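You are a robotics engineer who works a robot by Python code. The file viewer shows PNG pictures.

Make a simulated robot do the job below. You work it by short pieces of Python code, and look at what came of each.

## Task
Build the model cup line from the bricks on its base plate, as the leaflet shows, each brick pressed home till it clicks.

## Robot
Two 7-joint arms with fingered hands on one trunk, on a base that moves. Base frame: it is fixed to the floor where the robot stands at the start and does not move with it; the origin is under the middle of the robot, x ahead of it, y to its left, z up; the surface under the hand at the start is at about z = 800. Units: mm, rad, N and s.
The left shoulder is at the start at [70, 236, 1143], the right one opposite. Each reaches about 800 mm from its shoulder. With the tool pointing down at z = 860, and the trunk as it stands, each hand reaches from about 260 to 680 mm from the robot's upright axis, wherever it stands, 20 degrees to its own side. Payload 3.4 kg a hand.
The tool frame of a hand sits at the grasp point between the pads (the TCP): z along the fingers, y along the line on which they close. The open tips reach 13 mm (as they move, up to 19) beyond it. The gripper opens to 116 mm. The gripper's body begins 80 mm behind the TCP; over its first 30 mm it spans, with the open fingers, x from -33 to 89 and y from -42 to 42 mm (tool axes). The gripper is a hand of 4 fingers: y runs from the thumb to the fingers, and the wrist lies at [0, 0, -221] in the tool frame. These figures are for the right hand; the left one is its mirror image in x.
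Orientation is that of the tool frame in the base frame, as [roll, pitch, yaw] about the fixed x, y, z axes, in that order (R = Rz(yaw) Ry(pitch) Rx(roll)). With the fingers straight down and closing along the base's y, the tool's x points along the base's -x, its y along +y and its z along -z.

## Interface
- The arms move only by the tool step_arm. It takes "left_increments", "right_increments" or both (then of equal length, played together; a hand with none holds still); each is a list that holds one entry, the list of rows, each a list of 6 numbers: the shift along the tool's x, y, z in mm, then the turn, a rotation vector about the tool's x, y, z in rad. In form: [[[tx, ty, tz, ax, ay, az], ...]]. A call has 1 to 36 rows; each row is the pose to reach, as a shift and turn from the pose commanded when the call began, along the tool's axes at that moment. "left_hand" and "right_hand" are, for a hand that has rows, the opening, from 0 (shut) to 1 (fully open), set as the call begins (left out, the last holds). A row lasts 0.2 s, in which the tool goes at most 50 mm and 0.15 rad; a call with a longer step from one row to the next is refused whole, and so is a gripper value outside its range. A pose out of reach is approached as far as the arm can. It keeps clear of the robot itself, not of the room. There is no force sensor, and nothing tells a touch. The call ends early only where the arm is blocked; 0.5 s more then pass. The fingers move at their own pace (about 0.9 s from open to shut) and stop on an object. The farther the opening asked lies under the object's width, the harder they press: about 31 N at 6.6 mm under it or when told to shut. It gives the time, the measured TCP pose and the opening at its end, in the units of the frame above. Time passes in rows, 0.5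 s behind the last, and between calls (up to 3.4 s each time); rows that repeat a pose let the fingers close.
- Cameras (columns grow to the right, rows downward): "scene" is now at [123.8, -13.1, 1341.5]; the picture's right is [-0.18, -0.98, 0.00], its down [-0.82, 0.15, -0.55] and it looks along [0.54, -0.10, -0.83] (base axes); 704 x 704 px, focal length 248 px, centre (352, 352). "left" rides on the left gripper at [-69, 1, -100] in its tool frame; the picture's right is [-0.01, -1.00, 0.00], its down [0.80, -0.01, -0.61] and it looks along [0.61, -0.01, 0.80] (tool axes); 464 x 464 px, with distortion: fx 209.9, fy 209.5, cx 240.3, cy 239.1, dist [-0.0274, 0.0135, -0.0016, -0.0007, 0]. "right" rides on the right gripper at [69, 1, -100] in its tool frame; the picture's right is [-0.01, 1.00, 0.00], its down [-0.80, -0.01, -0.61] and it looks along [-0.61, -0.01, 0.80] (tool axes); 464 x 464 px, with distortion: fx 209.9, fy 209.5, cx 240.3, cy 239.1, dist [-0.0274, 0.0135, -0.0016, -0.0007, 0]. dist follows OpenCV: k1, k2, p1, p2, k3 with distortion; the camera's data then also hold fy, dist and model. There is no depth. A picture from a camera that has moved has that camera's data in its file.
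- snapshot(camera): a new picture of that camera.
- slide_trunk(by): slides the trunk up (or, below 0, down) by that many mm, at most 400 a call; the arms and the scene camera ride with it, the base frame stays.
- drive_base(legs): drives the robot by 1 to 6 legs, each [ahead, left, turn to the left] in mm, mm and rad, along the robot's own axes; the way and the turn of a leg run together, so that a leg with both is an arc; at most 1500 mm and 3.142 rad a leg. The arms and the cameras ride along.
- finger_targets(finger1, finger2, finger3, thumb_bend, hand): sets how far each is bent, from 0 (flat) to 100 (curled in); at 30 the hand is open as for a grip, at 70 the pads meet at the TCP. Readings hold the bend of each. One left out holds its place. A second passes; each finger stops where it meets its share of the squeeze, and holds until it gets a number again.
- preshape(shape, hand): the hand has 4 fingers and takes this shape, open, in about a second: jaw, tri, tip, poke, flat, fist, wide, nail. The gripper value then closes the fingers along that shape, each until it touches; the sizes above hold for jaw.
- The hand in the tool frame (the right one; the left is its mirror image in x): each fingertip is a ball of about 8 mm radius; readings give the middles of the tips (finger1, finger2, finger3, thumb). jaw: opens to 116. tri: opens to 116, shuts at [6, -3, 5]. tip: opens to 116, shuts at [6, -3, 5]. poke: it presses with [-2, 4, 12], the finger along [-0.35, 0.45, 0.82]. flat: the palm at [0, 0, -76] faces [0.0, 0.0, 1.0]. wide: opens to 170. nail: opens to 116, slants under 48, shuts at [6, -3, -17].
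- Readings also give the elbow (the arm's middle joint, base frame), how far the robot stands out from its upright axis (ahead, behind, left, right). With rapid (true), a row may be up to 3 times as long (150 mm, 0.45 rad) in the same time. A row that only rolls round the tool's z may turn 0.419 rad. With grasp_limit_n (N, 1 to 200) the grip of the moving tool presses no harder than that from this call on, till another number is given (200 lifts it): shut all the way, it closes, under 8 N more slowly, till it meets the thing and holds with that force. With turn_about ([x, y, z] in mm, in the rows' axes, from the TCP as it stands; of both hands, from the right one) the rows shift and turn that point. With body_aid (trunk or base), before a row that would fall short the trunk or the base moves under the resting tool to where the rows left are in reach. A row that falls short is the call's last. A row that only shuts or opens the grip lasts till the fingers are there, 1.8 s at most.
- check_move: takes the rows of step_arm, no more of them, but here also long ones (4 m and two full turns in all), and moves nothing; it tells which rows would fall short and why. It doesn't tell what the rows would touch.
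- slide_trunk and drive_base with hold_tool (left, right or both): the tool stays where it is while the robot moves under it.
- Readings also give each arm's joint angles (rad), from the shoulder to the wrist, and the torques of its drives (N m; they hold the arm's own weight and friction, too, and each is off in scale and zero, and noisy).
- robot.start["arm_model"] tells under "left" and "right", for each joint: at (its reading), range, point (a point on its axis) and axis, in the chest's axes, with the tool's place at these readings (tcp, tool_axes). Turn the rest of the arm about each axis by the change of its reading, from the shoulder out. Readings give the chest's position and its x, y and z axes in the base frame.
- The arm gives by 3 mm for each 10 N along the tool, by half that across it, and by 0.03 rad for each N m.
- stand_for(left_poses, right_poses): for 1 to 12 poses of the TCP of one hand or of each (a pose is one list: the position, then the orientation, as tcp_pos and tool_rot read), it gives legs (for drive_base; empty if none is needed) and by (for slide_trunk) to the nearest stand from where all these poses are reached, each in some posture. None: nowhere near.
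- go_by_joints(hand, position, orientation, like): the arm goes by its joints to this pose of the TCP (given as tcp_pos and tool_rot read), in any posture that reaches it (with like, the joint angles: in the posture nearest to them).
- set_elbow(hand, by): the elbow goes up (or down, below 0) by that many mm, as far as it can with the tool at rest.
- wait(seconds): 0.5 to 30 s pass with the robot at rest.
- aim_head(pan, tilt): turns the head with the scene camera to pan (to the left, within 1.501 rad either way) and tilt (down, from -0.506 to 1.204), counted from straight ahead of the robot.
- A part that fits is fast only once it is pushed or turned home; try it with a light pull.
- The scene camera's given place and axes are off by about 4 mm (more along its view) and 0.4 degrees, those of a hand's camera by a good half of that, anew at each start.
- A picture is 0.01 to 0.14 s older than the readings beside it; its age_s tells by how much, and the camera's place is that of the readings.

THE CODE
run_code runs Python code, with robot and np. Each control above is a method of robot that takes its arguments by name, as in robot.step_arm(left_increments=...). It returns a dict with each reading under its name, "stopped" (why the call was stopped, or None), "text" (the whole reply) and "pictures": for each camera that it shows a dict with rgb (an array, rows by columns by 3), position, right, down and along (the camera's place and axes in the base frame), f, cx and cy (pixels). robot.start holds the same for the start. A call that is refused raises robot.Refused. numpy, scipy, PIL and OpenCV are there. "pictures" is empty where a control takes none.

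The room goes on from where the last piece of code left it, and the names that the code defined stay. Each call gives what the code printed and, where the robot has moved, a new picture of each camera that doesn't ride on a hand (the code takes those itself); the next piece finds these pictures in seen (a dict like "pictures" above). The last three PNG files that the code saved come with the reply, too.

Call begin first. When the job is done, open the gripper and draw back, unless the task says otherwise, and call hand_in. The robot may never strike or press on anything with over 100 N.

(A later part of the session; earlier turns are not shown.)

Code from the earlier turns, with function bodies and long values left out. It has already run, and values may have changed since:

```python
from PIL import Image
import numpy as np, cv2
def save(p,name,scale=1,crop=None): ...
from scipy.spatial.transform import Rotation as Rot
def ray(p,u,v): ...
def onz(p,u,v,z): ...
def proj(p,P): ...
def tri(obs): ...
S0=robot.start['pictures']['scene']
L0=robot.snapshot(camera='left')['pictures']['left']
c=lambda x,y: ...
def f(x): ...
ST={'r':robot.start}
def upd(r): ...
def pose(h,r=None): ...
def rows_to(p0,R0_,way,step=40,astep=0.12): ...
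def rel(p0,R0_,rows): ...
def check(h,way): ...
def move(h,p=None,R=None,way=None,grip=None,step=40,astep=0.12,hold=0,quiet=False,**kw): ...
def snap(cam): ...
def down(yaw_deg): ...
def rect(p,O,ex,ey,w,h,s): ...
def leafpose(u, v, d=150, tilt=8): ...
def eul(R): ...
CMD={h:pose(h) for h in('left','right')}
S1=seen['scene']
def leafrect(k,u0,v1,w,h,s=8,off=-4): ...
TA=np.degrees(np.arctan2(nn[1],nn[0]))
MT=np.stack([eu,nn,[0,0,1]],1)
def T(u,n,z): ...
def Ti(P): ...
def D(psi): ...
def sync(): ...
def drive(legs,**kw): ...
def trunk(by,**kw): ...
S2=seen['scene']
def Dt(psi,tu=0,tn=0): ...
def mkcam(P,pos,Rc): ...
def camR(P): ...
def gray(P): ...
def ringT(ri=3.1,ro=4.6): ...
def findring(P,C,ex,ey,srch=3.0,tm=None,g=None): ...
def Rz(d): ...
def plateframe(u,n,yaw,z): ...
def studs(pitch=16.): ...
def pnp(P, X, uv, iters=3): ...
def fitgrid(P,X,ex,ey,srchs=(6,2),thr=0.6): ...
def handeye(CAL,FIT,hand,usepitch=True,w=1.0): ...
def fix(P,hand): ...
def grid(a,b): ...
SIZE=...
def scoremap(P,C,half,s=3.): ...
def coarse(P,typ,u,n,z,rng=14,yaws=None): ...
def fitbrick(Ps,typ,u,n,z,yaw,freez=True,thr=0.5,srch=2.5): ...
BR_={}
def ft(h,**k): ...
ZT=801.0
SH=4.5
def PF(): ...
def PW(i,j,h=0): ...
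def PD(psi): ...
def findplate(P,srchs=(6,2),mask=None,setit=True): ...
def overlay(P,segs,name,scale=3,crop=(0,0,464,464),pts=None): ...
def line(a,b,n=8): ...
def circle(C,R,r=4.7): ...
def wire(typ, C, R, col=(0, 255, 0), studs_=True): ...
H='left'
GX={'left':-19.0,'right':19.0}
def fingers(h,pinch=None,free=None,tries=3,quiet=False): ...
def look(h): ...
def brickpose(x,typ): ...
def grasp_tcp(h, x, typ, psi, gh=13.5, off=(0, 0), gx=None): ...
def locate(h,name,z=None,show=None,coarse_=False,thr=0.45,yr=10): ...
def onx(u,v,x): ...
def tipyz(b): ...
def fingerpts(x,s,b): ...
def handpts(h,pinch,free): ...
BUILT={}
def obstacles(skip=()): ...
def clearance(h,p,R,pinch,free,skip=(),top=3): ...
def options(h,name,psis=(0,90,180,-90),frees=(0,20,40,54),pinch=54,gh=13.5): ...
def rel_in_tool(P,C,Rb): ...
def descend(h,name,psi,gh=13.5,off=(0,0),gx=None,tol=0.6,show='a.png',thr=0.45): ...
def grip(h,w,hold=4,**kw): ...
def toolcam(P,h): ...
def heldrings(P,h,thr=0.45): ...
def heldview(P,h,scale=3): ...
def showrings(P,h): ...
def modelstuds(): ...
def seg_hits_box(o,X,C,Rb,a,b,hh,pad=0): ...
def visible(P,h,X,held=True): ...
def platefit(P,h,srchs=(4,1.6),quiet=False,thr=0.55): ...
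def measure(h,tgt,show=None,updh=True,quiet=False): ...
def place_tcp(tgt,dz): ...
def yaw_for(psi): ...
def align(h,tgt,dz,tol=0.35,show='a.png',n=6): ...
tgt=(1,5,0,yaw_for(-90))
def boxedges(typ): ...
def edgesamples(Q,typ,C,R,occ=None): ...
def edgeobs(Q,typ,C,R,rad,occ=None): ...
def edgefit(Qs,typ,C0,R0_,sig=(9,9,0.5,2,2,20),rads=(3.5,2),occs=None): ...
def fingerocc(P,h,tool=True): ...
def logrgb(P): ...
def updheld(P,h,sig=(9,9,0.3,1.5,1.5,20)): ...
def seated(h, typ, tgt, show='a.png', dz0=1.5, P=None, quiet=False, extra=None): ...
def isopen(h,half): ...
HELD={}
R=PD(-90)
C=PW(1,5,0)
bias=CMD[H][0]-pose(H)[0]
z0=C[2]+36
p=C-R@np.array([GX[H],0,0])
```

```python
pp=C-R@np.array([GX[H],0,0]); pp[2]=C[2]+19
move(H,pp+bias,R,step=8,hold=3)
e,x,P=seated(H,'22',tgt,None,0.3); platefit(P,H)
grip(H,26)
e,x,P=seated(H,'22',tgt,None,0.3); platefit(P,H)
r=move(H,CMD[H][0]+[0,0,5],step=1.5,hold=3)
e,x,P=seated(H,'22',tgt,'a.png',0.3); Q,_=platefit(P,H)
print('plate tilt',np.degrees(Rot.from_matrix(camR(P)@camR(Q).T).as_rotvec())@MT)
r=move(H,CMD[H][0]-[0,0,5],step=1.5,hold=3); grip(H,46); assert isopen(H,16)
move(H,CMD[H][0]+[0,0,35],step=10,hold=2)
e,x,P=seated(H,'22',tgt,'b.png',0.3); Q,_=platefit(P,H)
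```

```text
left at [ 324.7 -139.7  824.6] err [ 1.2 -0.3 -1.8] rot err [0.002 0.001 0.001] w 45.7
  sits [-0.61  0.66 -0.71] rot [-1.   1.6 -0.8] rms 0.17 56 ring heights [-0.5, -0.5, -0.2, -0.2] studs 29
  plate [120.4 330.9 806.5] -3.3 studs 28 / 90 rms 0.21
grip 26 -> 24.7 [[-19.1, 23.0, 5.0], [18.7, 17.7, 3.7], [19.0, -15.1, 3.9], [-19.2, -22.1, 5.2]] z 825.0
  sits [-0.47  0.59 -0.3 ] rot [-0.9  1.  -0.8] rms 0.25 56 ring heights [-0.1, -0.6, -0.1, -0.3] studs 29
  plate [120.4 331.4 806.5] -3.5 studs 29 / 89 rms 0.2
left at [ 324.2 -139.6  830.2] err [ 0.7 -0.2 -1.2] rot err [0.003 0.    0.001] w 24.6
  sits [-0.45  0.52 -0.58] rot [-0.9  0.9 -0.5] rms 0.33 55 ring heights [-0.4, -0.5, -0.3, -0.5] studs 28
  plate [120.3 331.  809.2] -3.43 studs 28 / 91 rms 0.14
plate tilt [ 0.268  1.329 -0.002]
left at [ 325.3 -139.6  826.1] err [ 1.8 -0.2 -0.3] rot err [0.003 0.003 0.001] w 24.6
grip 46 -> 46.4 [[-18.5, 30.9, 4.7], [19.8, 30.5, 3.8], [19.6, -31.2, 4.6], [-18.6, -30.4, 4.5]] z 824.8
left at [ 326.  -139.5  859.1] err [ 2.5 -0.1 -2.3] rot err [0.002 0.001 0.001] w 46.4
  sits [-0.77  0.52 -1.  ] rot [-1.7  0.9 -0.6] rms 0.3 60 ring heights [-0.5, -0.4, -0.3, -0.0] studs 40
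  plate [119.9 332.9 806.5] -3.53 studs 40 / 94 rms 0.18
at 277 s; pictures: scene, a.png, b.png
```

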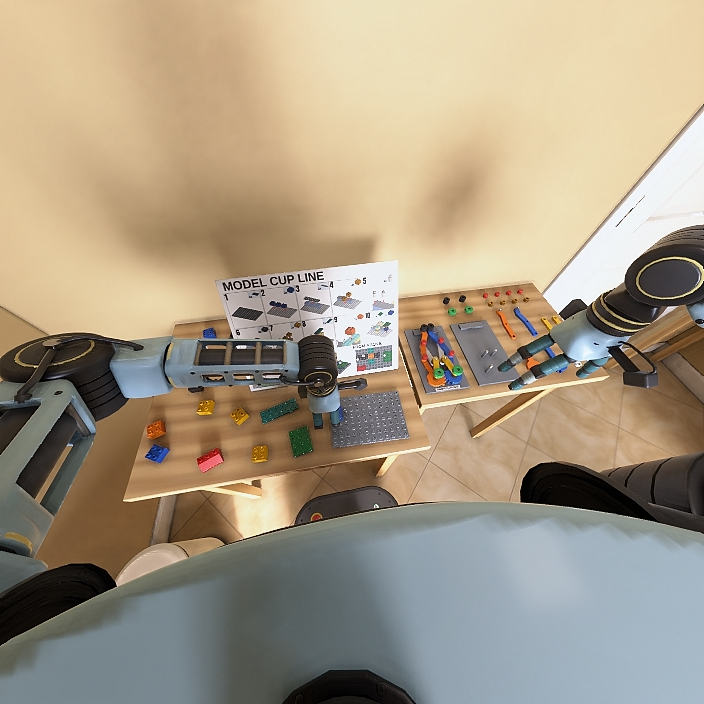

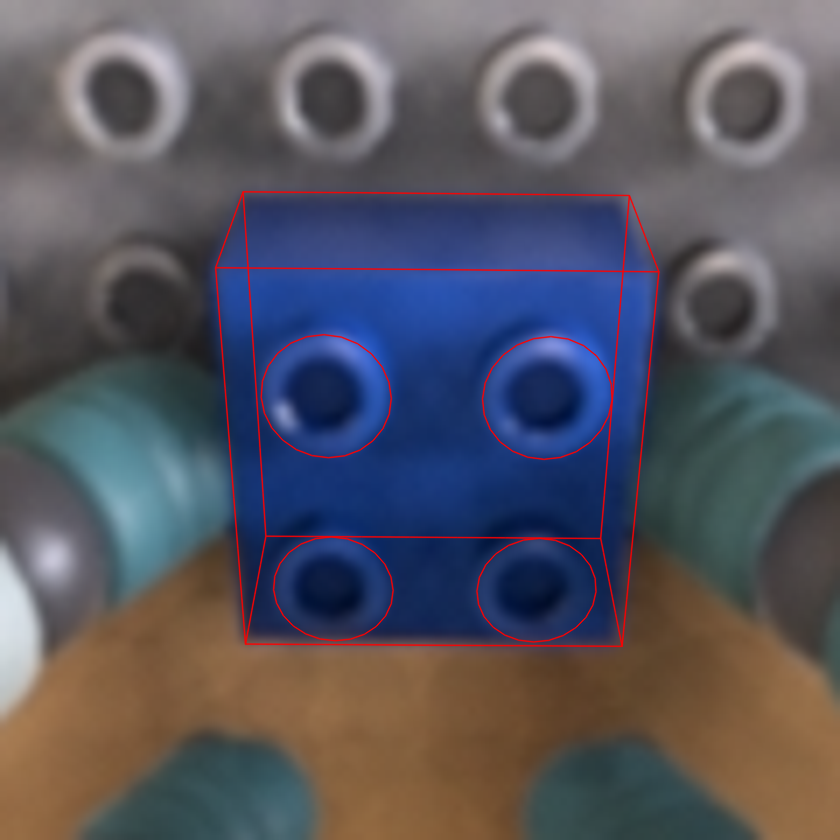

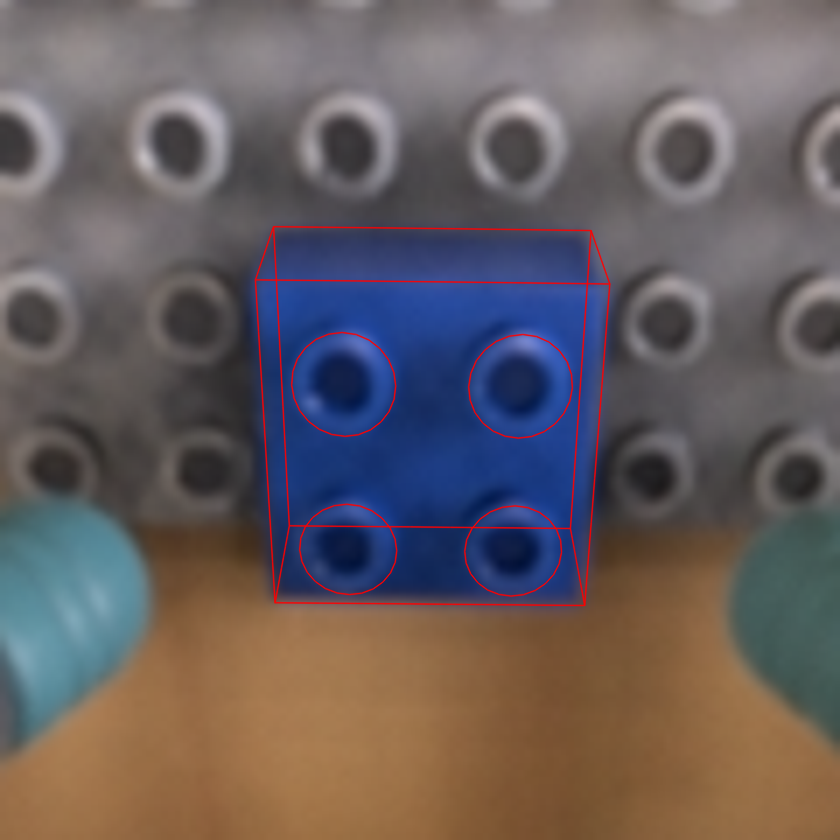

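```python
BUILT['b1']=('22',1,5,0,0)
def options(h,name,psis=(0,90,180,-90),gh=13.5,b_open=54.5,b_shut=66):
    typ,x=BR_[name]
    for psi in psis:
        p,R=grasp_tcp(h,x,typ,psi,gh)
        print(psi,round(psi+x[3]),clearance(h,p,R,b_open,b_open,(name,),2),clearance(h,p,R,59,b_shut,(name,),1))
def psi_of(R): return np.degrees(np.arctan2(-R[1,0],-R[0,0]))-TA
PSI={'left':-93.}
def goto(h,p,psi,zsafe=930,step=35,hold=2,**kw):
    # up, across (turning the way that keeps the wrist in range), down
    p0,R0_=CMD[h]; a0=psi_of(R0_); a0+=360*np.round((PSI[h]-a0)/360); z=max(zsafe,p0[2],p[2])
    way=[]
    if p0[2]<z-1: way.append((np.r_[p0[:2],z],R0_))
    n=max(1,int(np.ceil(abs(psi-a0)/60)))
    for k in range(1,n+1):
        t=k/n; way.append((np.r_[p0[:2]+(p[:2]-p0[:2])*t,z],D(a0+(psi-a0)*t)))
    if p[2]<z-1: way.append((p,D(psi)))
    t=check(h,way)
    if not t.startswith('every'): print(t); raise Exception('not in reach')
    r=move(h,way=way,step=step,astep=0.14,hold=hold,**kw); PSI[h]=psi
    assert not r['stopped']
    return r
def pick(h,name,psi,width=32,gh=13.5,off=(0,0),gx=None,opening=14,squeeze=7,thr=0.45,lift=40,yr=10):
    global HELD
    HELD={}
    typ,x=BR_[name]; x[2]=ZT+SIZE[typ][2]+SH; p,R=grasp_tcp(h,x,typ,psi,gh,off,gx)
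    goto(h,p+[0,0,42],psi+x[3],grip=(width+opening)/116,hold=3)
    locate(h,name,coarse_=True,thr=thr,yr=yr)
    typ,x=BR_[name]; p,R=grasp_tcp(h,x,typ,psi,gh,off,gx); bias=CMD[h][0]-pose(h)[0]
    move(h,p+bias+[0,0,36],R,hold=1,quiet=True)
    P=descend(h,name,psi,gh,off,gx,thr=thr)
    grip(h,width+2,hold=3); grip(h,width-squeeze)
    P=locate(h,name,thr=thr); c,Rh=rel_in_tool(P,*brickpose(BR_[name][1],typ))
    HELD=dict(name=name,typ=typ,c=c,R=Rh,Rp=Rh.copy(),zp=c[2],width=width)
    updheld(P,h); print('in hand',HELD['c'])
    move(h,CMD[h][0]+[0,0,6],step=3,quiet=True); move(h,CMD[h][0]+[0,0,lift-6],step=12,hold=1,quiet=True)
    P=look(h); updheld(P,h); print('lifted',HELD['c']); Image.fromarray(heldview(P,h,4)).save('b.png')
def bring(h,i,j,h0,psi,zsafe=930,dz=30):
    tgt=(i,j,h0,yaw_for(psi)); p,R=place_tcp(tgt,dz); a=psi_of(R); a+=360*np.round((psi-a)/360)
    pl,Rl=place_tcp(tgt,0); bd=ST['r'][h+'_bend']; print(tgt,'clearance',clearance(h,pl,Rl,bd[0]-5,bd[1],(HELD['name'],)))
    goto(h,p,a,zsafe,step=30,hold=3); e,rv,P=measure(h,tgt,'a.png')
    return tgt
def lower(h,tgt,steps=(3,2,1.5),dz=7.5,tol=0.3):
    e,rv,P=measure(h,tgt,quiet=True); c0,Rp=PF()
    move(h,CMD[h][0]-Rp@np.array([e[0],e[1],e[2]-dz-1.5]),step=8,hold=3,quiet=True)
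    align(h,tgt,dz,tol=tol,n=8)
    for d in steps:
        r=move(h,CMD[h][0]-[0,0,d],step=2,hold=2,quiet=True); e,rv,P=measure(h,tgt,'a.png',quiet=True)
    return e,rv
def release(h,tgt,extra=12,rise=32):
    global HELD,LAST
    LAST=HELD; w=HELD['width']; grip(h,w+extra); assert isopen(h,w/2); HELD={}
    move(h,CMD[h][0]+[0,0,rise],step=8,hold=2,quiet=True)
    return seated(h,LAST['typ'],tgt,'b.png',3)
def press(h,typ,tgt,at=(0,0),psi=None,depths=(1,-3,-7,-10,-13),top=None,watch=True,R=None):
    i,j,h0,yaw=tgt; R=(CMD[h][1] if psi is None else PD(psi)) if R is None else R
    hh=SIZE[typ][2] if top is None else top
    C=PW(i+at[0],j+at[1],h0+hh); z0=C[2]+16.8; p=C-R@np.array([GX[h],0,0]); p[2]=z0
    move(h,np.r_[CMD[h][0][:2],max(CMD[h][0][2],z0+13)],quiet=True)
    move(h,p+[0,0,13],R,step=15,grip=1/116,hold=5,quiet=True)
    bias=CMD[h][0]-pose(h)[0]; bias[2]=0
    move(h,p+bias+[0,0,6],R,step=5,hold=1,quiet=True)
    for d in depths:
        r=move(h,p+bias+[0,0,d],R,step=2,hold=2,quiet=True); print(' press',d,'z-z0',round(r[h+'_tcp_pos'][2]-z0,1),r[h+'_joint torques'][:4],Ti(np.array(r[h+'_tcp_pos'])-p)[:2].round(1))
        if r['stopped']: break
    move(h,p+bias+[0,0,16],R,step=6,hold=1,quiet=True)
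    if watch:
        grip(h,50,hold=3); return seated(h,typ,tgt,'a.png',0.3)
options(H,'b2')
```

```text
0 -27 [(15.2, 'orange'), (52.1, 'red')] [(16.5, 'orange')]
90 63 [(12.5, 'orange'), (55.5, 'red')] [(14.8, 'orange')]
180 153 [(-12.4, 'orange'), (52.1, 'red')] [(-4.8, 'orange')]
-90 -117 [(-12.5, 'orange'), (66.2, 'y3')] [(-5.1, 'orange')]
at 277 s; pictures: none, as the robot has not moved
```

```python
pick(H,'b2',0)
tgt=bring(H,4,5,0,90)
```

```text
left at [434.9 269.5 861.4] err [ 0.9  0.4 -0.1] rot err [ 0.003 -0.002 -0.001] w 46.5
b2 [-391.247  335.444  824.7    -29.003] rings 4 rms 0.06
b2 [-391.505  337.06   824.7    -29.037] rings 4 rms 0.16
  off [-2.307  0.973 -0.4  ] 0.05
b2 [-389.511  336.376  824.7    -29.089] rings 4 rms 0.13
  off [ 0.576 -0.09   0.6  ] -0.01
grip 34 -> 33.5 [[-19.2, 25.7, 4.6], [18.8, 24.9, 5.7], [19.1, -25.3, 4.7], [-19.1, -25.1, 4.9]] z 820.1
grip 25 -> 25.3 [[-19.0, 21.9, 4.8], [19.4, 14.0, 3.1], [19.2, -14.0, 2.8], [-18.3, -21.3, 5.0]] z 820.2
b2 [-389.708  336.586  824.7    -29.243] rings 4 rms 0.1
in hand [-18.434   0.445  19.198]
  held [-18.21   0.57  19.61] x [-0.2 -0.2 -0.5 -0.6  0.2 -0.1] rms 0.18 52
lifted [-18.208   0.574  19.614]
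(4, 5, 0, 90) clearance [(26.0, 'b1'), (73.8, 'leaflet'), (111.1, 'green')]
left at [ 295.5 -219.7  856.8] err [ 1.6 -0.9 -0.2] rot err [-0.003 -0.     0.002] w 24.6
  held [-18.73   0.64  19.41] x [-0.1  0.4 -0.3 -0.1  0.3  0.1] rms 0.57 46
  plate [121.3 331.6 807.3] -3.48 studs 37 / 42 rms 0.33
  brick-target [-1.66  3.   30.05] rot [0.  0.  0.2] lag z -0.2
at 299 s; pictures: scene, b.png, a.png
```

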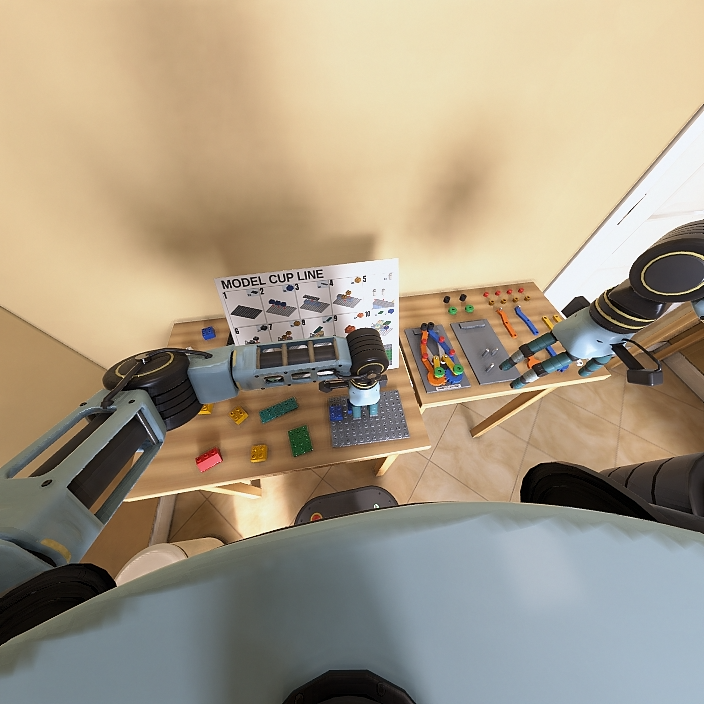

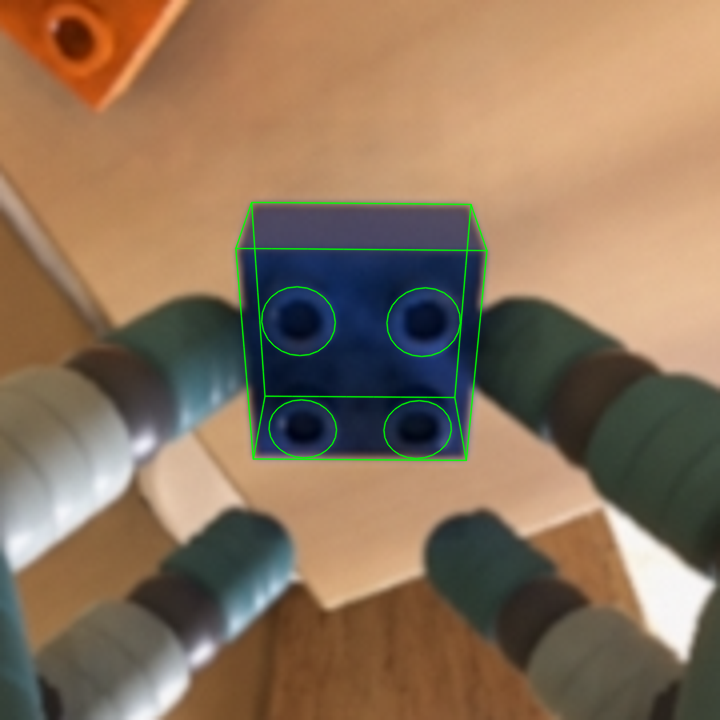

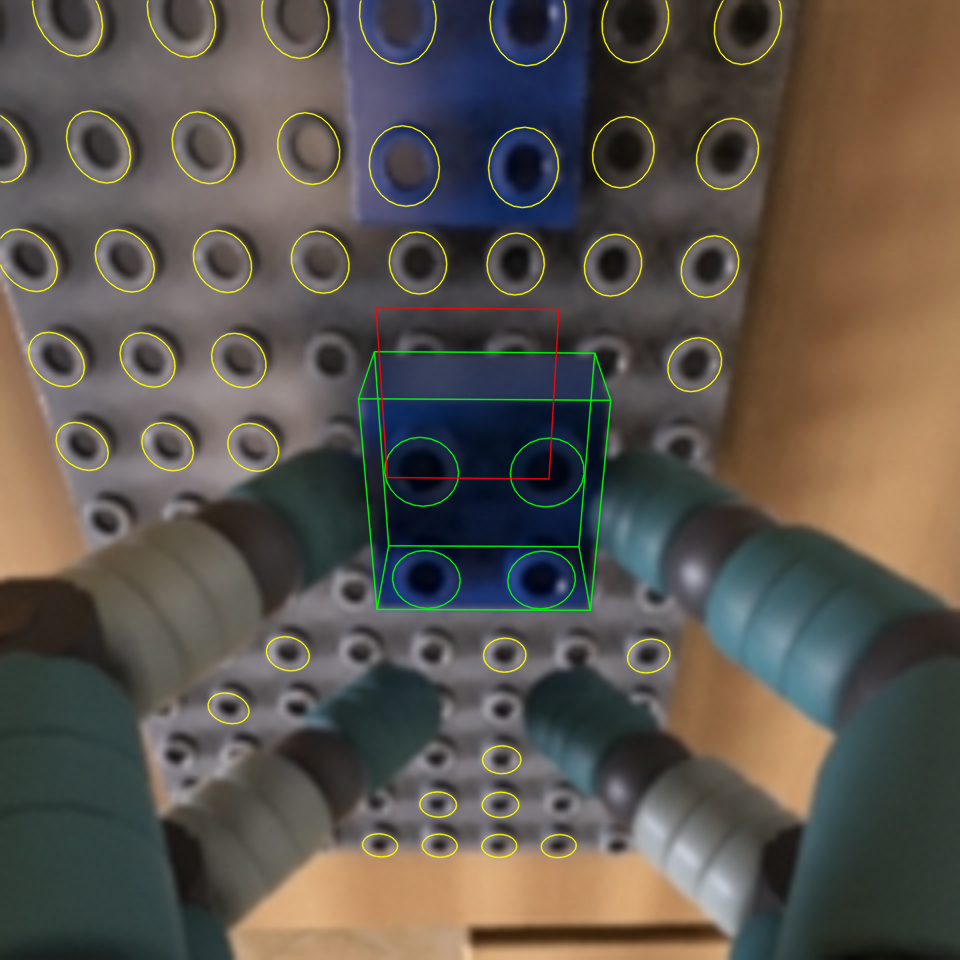

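```python
e,rv=lower(H,tgt)
assert np.abs(e[:2]).max()<1.0 and e[2]<4.0
e,x,P=release(H,tgt)
```

```text
held [-18.75   0.68  19.34] x [-0.1 -0.  -0.2 -0.1  0.3  0.3] rms 0.66 46
  brick-target [-1.67  2.98 30.14] rot [0.  0.  0.5] lag z -0.2
  plate [119.7 331.3 807.9] -3.48 studs 39 / 44 rms 0.31
  brick-target [ 0.63 -0.1   8.63] rot [ 0.6 -0.   0.6] lag z 0.3
  brick-target [-0.2   0.05  7.9 ] rot [ 0.3  0.  -0.6] lag z 0.7
  brick-target [-0.39  0.23  4.95] rot [ 0.4  0.1 -0.9] lag z 0.5
  brick-target [0.08 0.2  3.17] rot [-0.1 -0.1 -0.3] lag z 0.3
  held [-17.82   0.66  19.01] x [-0.3 -0.6  0.1 -0.8  0.2  0. ] rms 0.22 44
  brick-target [0.42 0.19 2.37] rot [ 0.  -0.5 -0.3] lag z 0.2
grip 44 -> 43.9 [[-18.8, 29.7, 5.0], [19.2, 30.1, 5.2], [19.4, -29.8, 4.9], [-18.4, -30.6, 5.0]] z 828.2
  sits [-0.03  0.37  2.83] rot [-0.6 -0.7  0.1] rms 0.37 45 ring heights [2.8, 1.6, 2.5, 1.6] studs 59
at 310 s; pictures: scene, a.png, b.png
```

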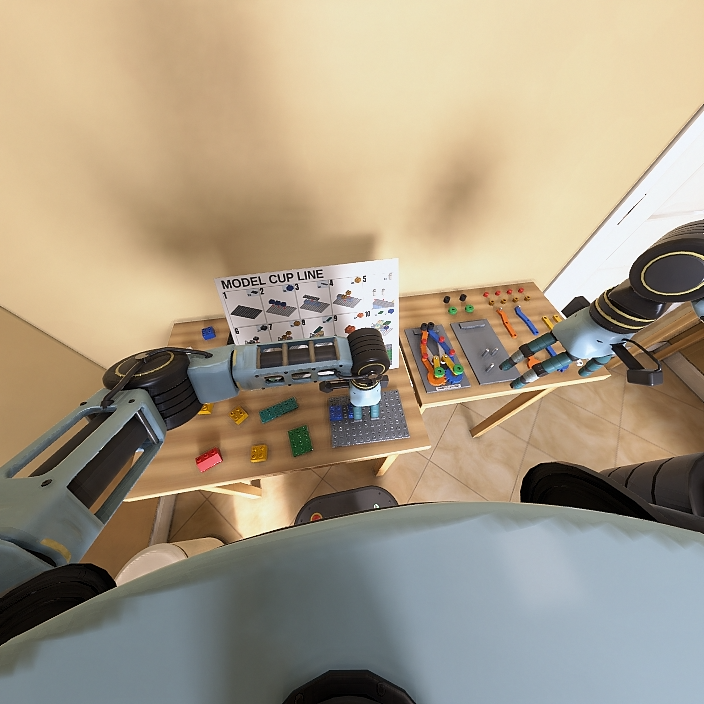

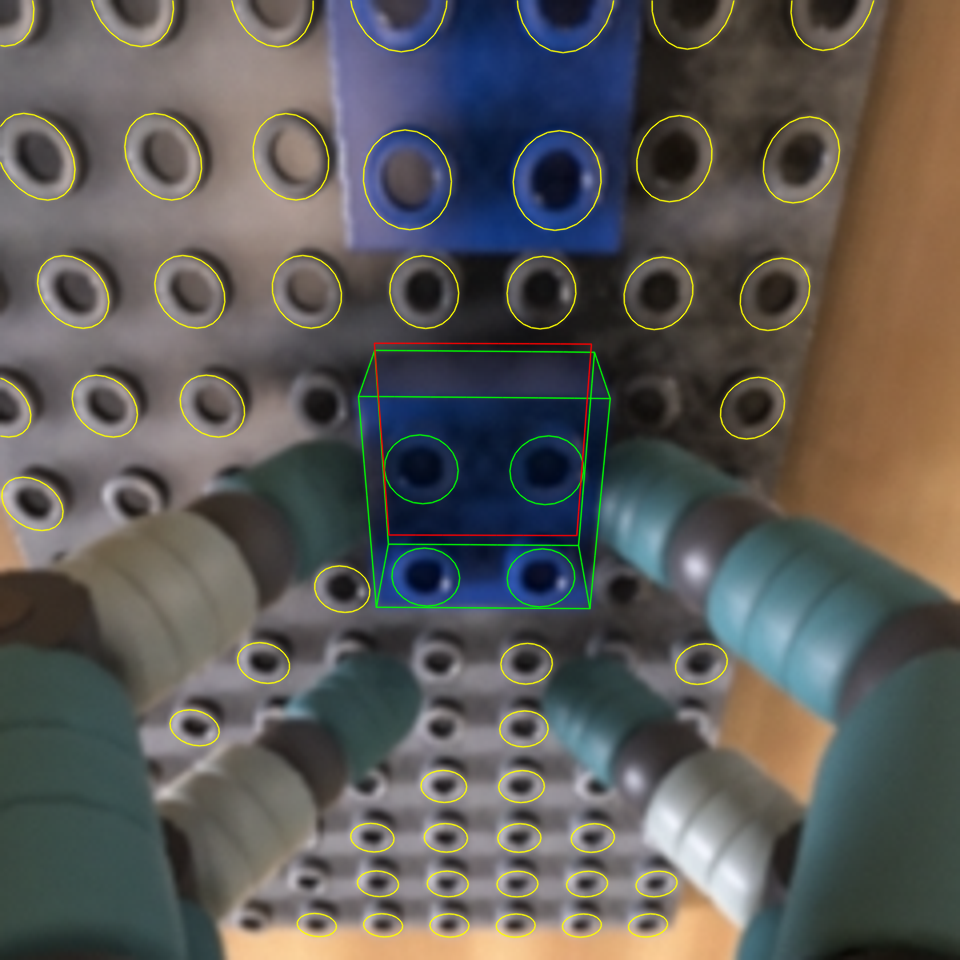

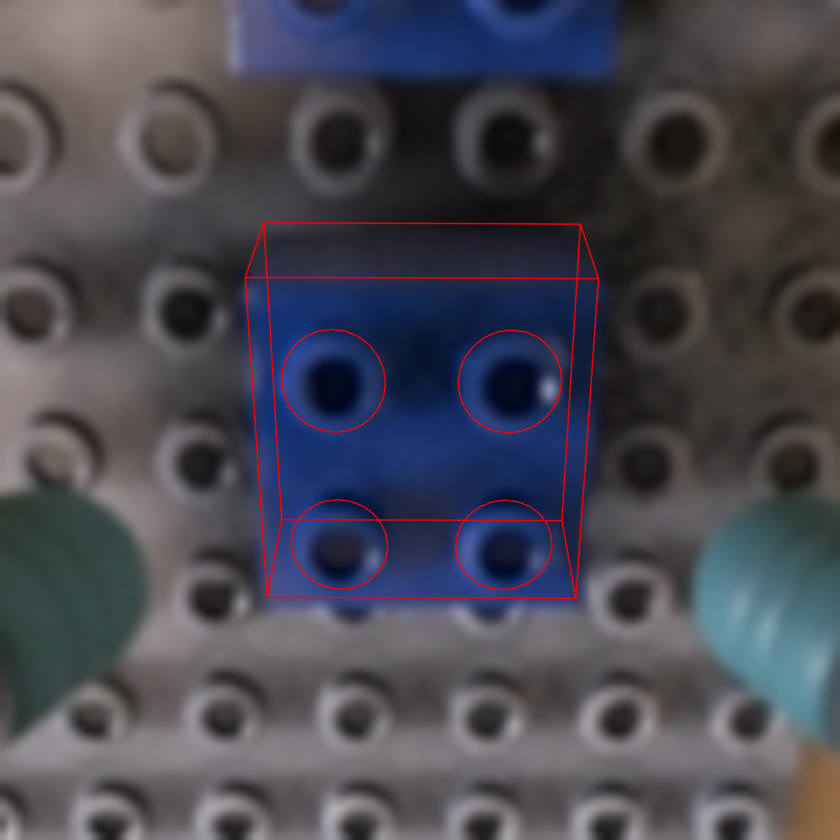

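```python
e,x,P=press(H,'22',tgt,psi=90)
BUILT['b2']=('22',4,5,0,0)
options(H,'b3')
```

```text
press 1 z-z0 2.9 [9.38, -1.42, 4.42, 1.92] [-0.1  0.4]
 press -3 z-z0 0.2 [8.49, -0.91, 2.95, 0.61] [ 0.3 -1.6]
 press -7 z-z0 -0.9 [6.06, -1.66, 0.85, 1.2] [-0.6 -1. ]
 press -10 z-z0 -1.5 [4.45, -0.48, -0.31, 0.49] [ 0.7 -1.2]
 press -13 z-z0 -1.8 [3.41, -0.43, -1.13, -0.76] [-0.3 -1.3]
grip 50 -> 49.0 [[-19.1, 32.3, 4.2], [18.6, 32.4, 4.1], [19.5, -31.7, 4.8], [-18.7, -33.1, 4.5]] z 858.4
  sits [ 0.02  0.1  -0.31] rot [ 0.1 -0.3 -0. ] rms 0.22 42 ring heights [0.3, -0.8, -0.5, -0.7] studs 63
0 13 [(6.2, 'wall'), (6.9, 'white')] [(6.2, 'wall')]
90 103 [(9.5, 'wall'), (10.0, 'kplate')] [(15.3, 'kplate')]
180 193 [(12.1, 'wall'), (24.8, 'kplate')] [(12.1, 'wall')]
-90 -77 [(6.1, 'white'), (18.0, 'wall')] [(12.2, 'white')]
at 321 s; pictures: scene, a.png
```

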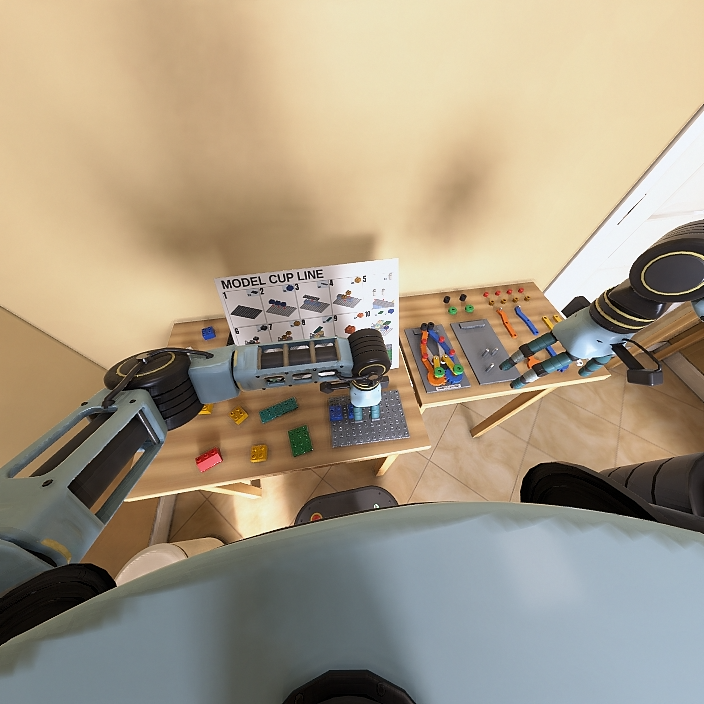

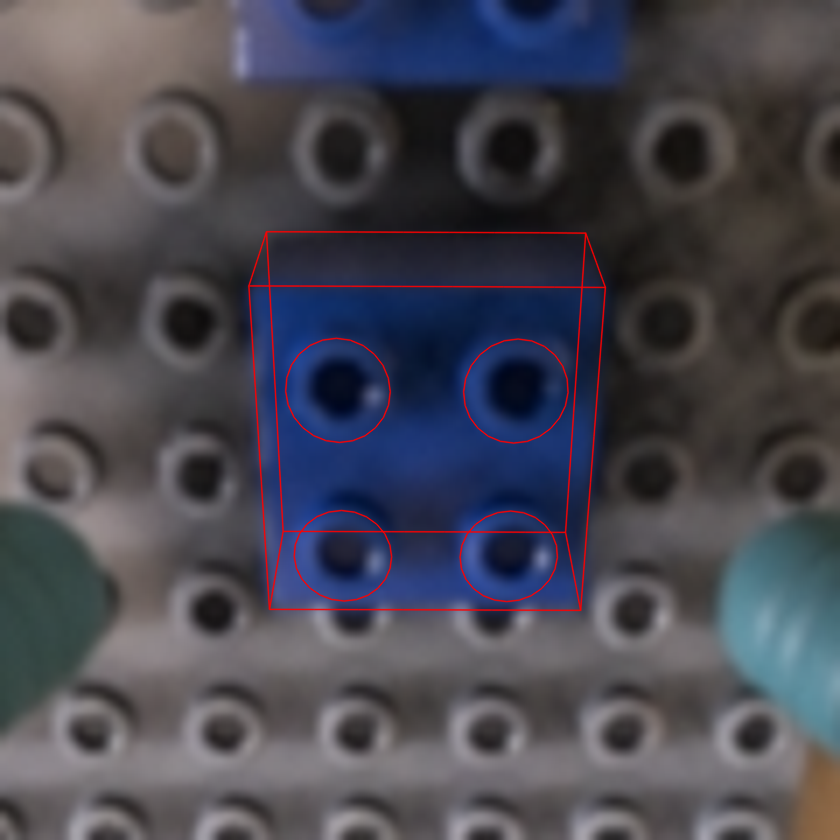

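```python
save(S1,'a.png',3,(80,380,460,580))
for n,(x,y) in dict(legL=(252,477),legR=(378,457),bin=(160,560)).items(): print(n,Ti(onz(S1,x,y,0)))
X,e=tri([(S1,252,477),(S2,260,495),(S0,287,460)]); print('legL',Ti(X),e)
X,e=tri([(S1,378,457),(S2,381,474),(S0,405,488)]); print('legR',Ti(X),e)
for z in (150,250,350): print(z,'base',[Ti(onz(S1,x,y,z))[:2].round() for x,y in [(290,522),(310,496),(372,484),(401,503)]])
print(Ti(S1['position']))
```

```text
legL [-413.646  301.873    0.   ]
legR [211.816 280.988   0.   ]
bin [-778.673   51.621    0.   ]
legL [-349.094  275.153  176.307] [array([ 1.4, -1.6]), array([-0.1,  1. ]), array([-1.2,  0.2])]
legR [ 227.429  293.816 -112.203] [array([0.4, 1.1]), array([-1.3,  0.5]), array([ 1.4, -1.3])]
150 base [array([-208.,   83.]), array([-123.,  159.]), array([142., 156.]), array([243.,  67.])]
250 base [array([-188.,   81.]), array([-109.,  150.]), array([133., 147.]), array([226.,  66.])]
350 base [array([-167.,   79.]), array([-96., 142.]), array([124., 139.]), array([209.,  65.])]
[  36.44   57.93 1341.5 ]
at 321 s; pictures: a.png
```

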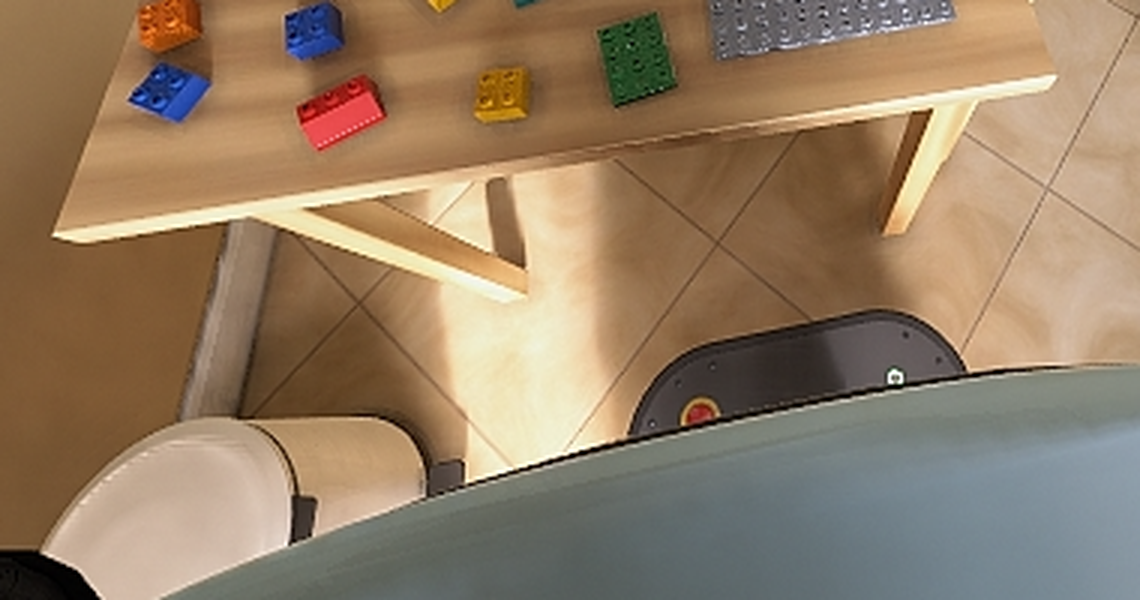

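```python
AM=robot.start['arm_model']
def fk(h,q,chest=None):
    m=AM[h]; R=np.eye(3); t=np.zeros(3); pts=[];axs=[]
    for k in range(7):
        p=R@np.array(m['point'][k])+t; a=R@np.array(m['axis'][k]); a=a/np.linalg.norm(a); pts.append(p); axs.append(a)
        Q=Rot.from_rotvec(a*(q[k]-m['at'][k])).as_matrix(); R=Q@R; t=Q@(t-p)+p
    tcp=R@np.array(m['tcp'])+t; Rt=R@np.array(m['tool_axes']).T
    cp,cR=chest if chest is not None else chest_of(ST['r'])
    return np.array(pts)@cR.T+cp,np.array(axs)@cR.T,cR@tcp+cp,cR@Rt
def chest_of(r): return np.array(r['chest position']),np.array(r['chest axes']).T
for h in('left','right'):
    pts,axs,tcp,Rt=fk(h,ST['r'][h+'_joint angles']); print(tcp,ST['r'][h+'_tcp_pos'],pts[3],ST['r'][h+'_elbow'])
r=ST['r']; print(r['chest axes'])
S=snap('scene'); segs=[]
for h in('left','right'):
    pts,axs,tcp,Rt=fk(h,r[h+'_joint angles'])
    for k,rad,wd in((5,45,45),(3,55,50)):
        a=axs[k]; b=np.cross(a,[0,0,1.]); b/=np.linalg.norm(b); M=np.stack([b,np.cross(a,b),a],1)
        for s in(-1,1): segs.append((circle(pts[k]+s*wd*a,M,rad),(0,255,0)))
    segs.append((line(pts[3],pts[5]),(255,0,0)));segs.append((line(pts[5],tcp),(255,0,0)))
    M=Rt; segs.append((circle(tcp-Rt[:,2]*160,M,38),(255,255,0)))
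overlay(S,segs,'a.png',2.5,(60,180,704,480));
for z in (150,250): print('column foot',[Ti(onz(L0,x/2,y/2,z)).round() for x,y in[(503,436),(585,436)]],onz(L0,503/2,436/2,z),onz(L0,585/2,436/2,z))
print('column high',[ (lambda o,d:o+d*((yy-o[1])/d[1]))(*ray(L0,x/2,y/2)) for x,y,yy in[(520,684,75),(645,620,-75)]])
```

```text
[ 288.63  -219.286  859.742] [291.2, -219.5, 858.4] [ 366.051   73.628 1114.737] [368.0, 76.9, 1113.8]
[ 121.236 -491.501 1048.137] [124.2, -491.9, 1047.8] [-182.694 -493.599 1237.751] [-178.3, -490.7, 1241.0]
[[0.9402, -0.3405, -0.0017], [0.3405, 0.9402, 0.0018], [0.001, -0.0022, 1.0]]
column foot [array([ -51., -154.,  150.]), array([168., -73., 150.])] [-127.895   99.421  150.   ] [-125.205 -133.378  150.   ]
column foot [array([-78., -98., 250.]), array([119., -25., 250.])] [-66.25  106.033 250.   ] [ -63.825 -103.89   250.   ]
column high [array([-387.85 ,   75.   ,  730.144]), array([-26.559, -75.   , 814.645])]
at 321 s; pictures: a.png
```

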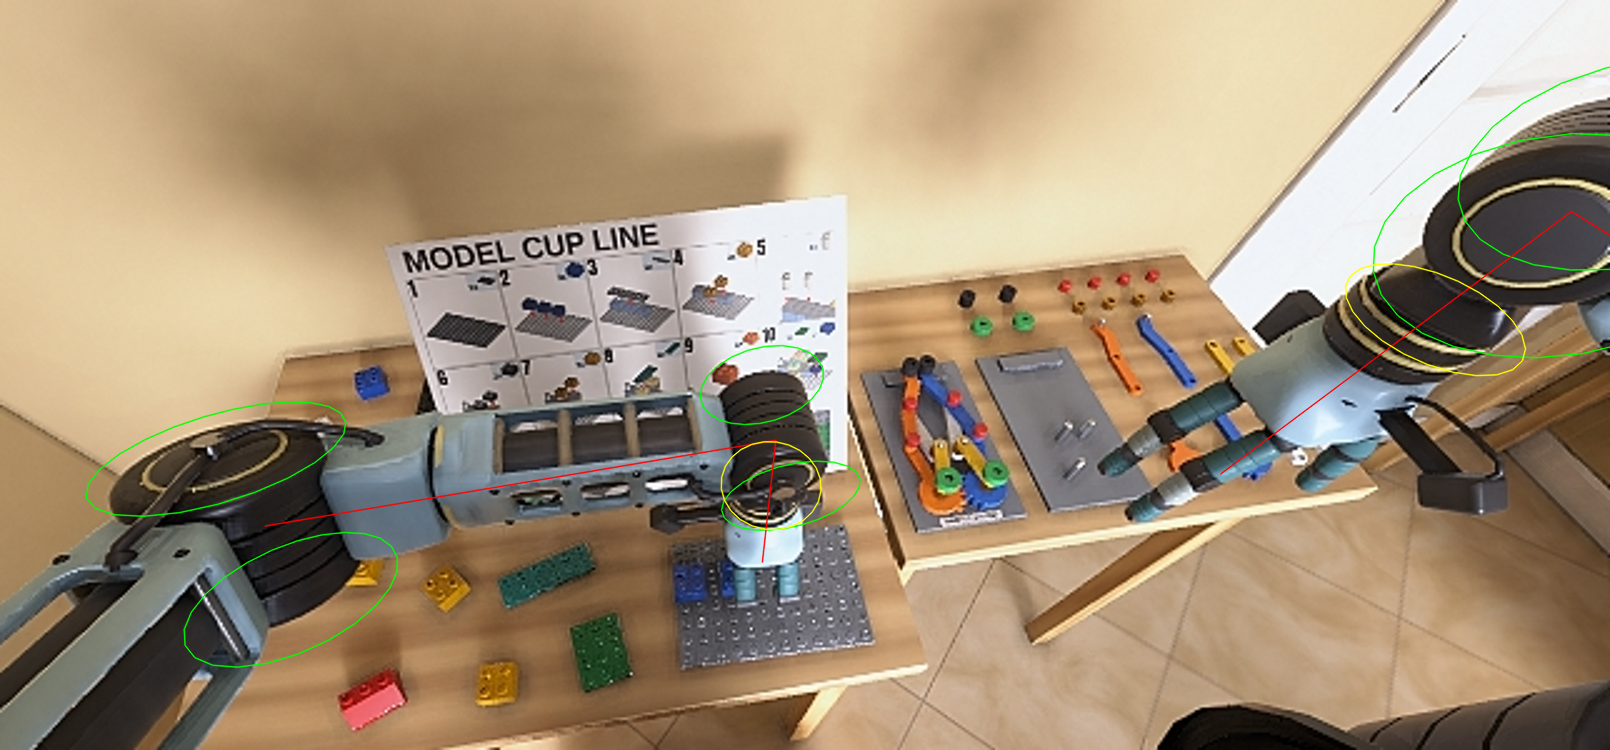

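```python
goto(H,T(-200,430,1020),0,grip=1.0)
way=[(T(-150,400,1040),Dt(15,-30,-10))]
t=check(H,way); print(t)
move(H,way=way,hold=2); PA=look(H); save(PA,'a.png',2)
print(Ti(PA['position']),ST['r']['left_joint angles'],ST['r']['chest position'],Ti(ST['r']['chest position']))
```

```text
left at [ 474.6   43.1 1019.3] err [ 2.4 -0.6 -0.7] rot err [-0.     0.004  0.004] w 115.3
every row is in reach
left fingertips at the last pose, as now bent (base frame): [[448.0, 70.0, 1024.0], [415.0, 73.0, 1044.0], [406.0, -58.0, 1048.0], [438.0, -61.0, 1027.0]]
left at [ 428.7    6.2 1039.4] err [ 1.6 -0.5 -0.6] rot err [ 0.006  0.003 -0.003] w 115.3
[-182.601  513.059 1090.257] [1.443, 0.806, -1.421, 1.637, -1.138, 1.847, -0.398] [-2.6, -26.1, 1235.4] [  25.454    6.329 1235.4  ]
at 328 s; pictures: scene, a.png
```

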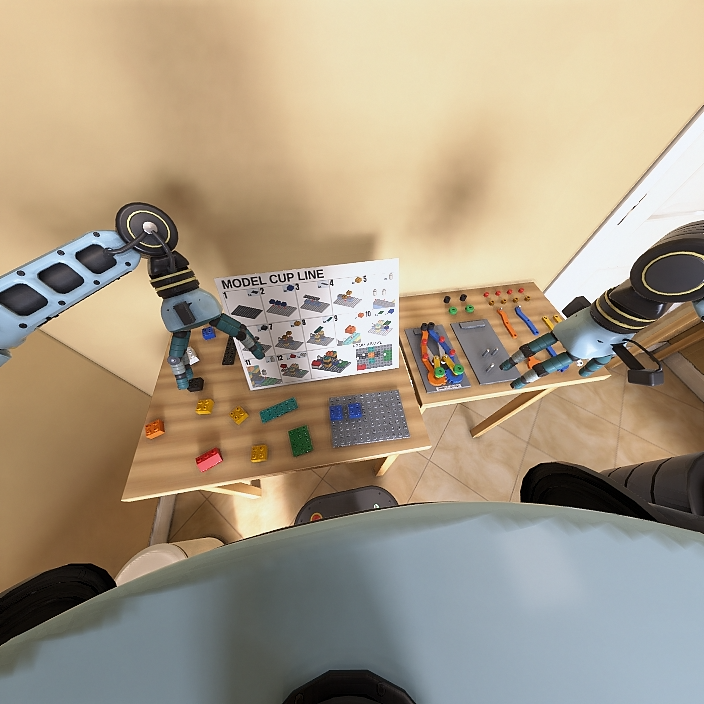

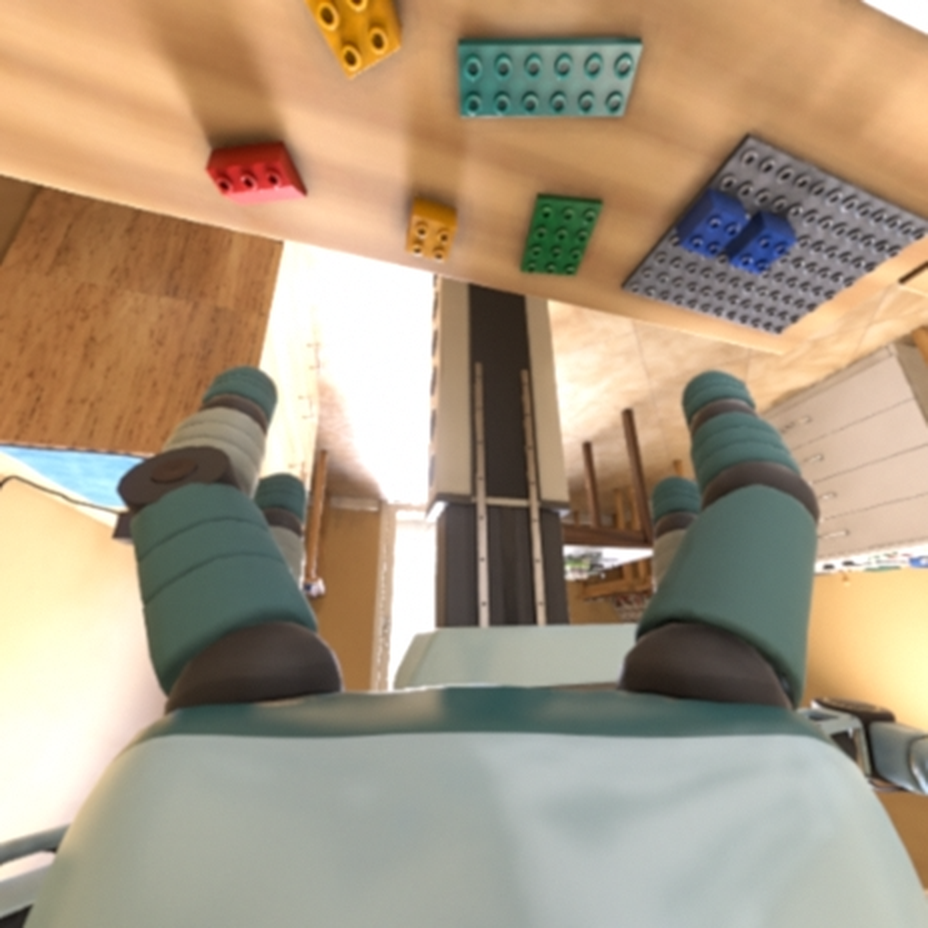

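```python
def onn(P,u,v,n):
    o,d=ray(P,u,v); o,d=Ti(o),Ti(d); return (o+d*(n-o[1])/d[1]).round()
for n in (-140,-100,-60,-20,20,60,100,140):
    print(n,'col',onn(PA,447/2,497/2,n),onn(PA,568/2,508/2,n),'rails',onn(PA,482/2,560/2,n),onn(PA,537/2,560/2,n),'chest',onn(PA,437/2,629/2,n),onn(PA,398/2,680/2,n))
```

```text
-140 col [ -52. -140.  872.] [ 169. -140.  878.] rails [   6. -140.  976.] [ 102. -140.  973.] chest [ -66. -140. 1080.] [-120. -140. 1147.]
-100 col [ -60. -100.  886.] [ 148. -100.  891.] rails [  -5. -100.  983.] [  85. -100.  981.] chest [ -73. -100. 1081.] [-124. -100. 1144.]
-60 col [-68. -60. 899.] [126. -60. 904.] rails [-17. -60. 990.] [ 67. -60. 988.] chest [ -80.  -60. 1081.] [-128.  -60. 1140.]
-20 col [-76. -20. 912.] [105. -20. 917.] rails [-29. -20. 997.] [ 50. -20. 995.] chest [ -87.  -20. 1082.] [-132.  -20. 1137.]
20 col [-84.  20. 926.] [ 83.  20. 930.] rails [ -40.   20. 1004.] [  32.   20. 1002.] chest [ -95.   20. 1083.] [-136.   20. 1133.]
60 col [-92.  60. 939.] [ 62.  60. 943.] rails [ -52.   60. 1011.] [  15.   60. 1009.] chest [-102.   60. 1083.] [-139.   60. 1130.]
100 col [-100.  100.  952.] [ 40. 100. 956.] rails [ -63.  100. 1018.] [  -3.  100. 1016.] chest [-109.  100. 1084.] [-143.  100. 1126.]
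140 col [-108.  140.  966.] [ 18. 140. 969.] rails [ -75.  140. 1025.] [ -20.  140. 1023.] chest [-116.  140. 1084.] [-147.  140. 1123.]
at 328 s; pictures: none, as the robot has not moved
```

```python
move(H,T(-250,380,1080),D(0)); PSI['left']=0
drive([[-400,0,0]])
r=upd(robot.aim_head(pan=0.1,tilt=0.9)); S3=snap('scene'); save(S3,'a.png',3.5,(170,230,550,530))
```

```text
left at [ 443.8  107.3 1079.6] err [ 1.9 -0.3 -0.4] rot err [ 0.     0.002 -0.003] w 115.3
robot u,n [  20. -396.] heading -0.5 None
at 333 s; pictures: scene, a.png
```

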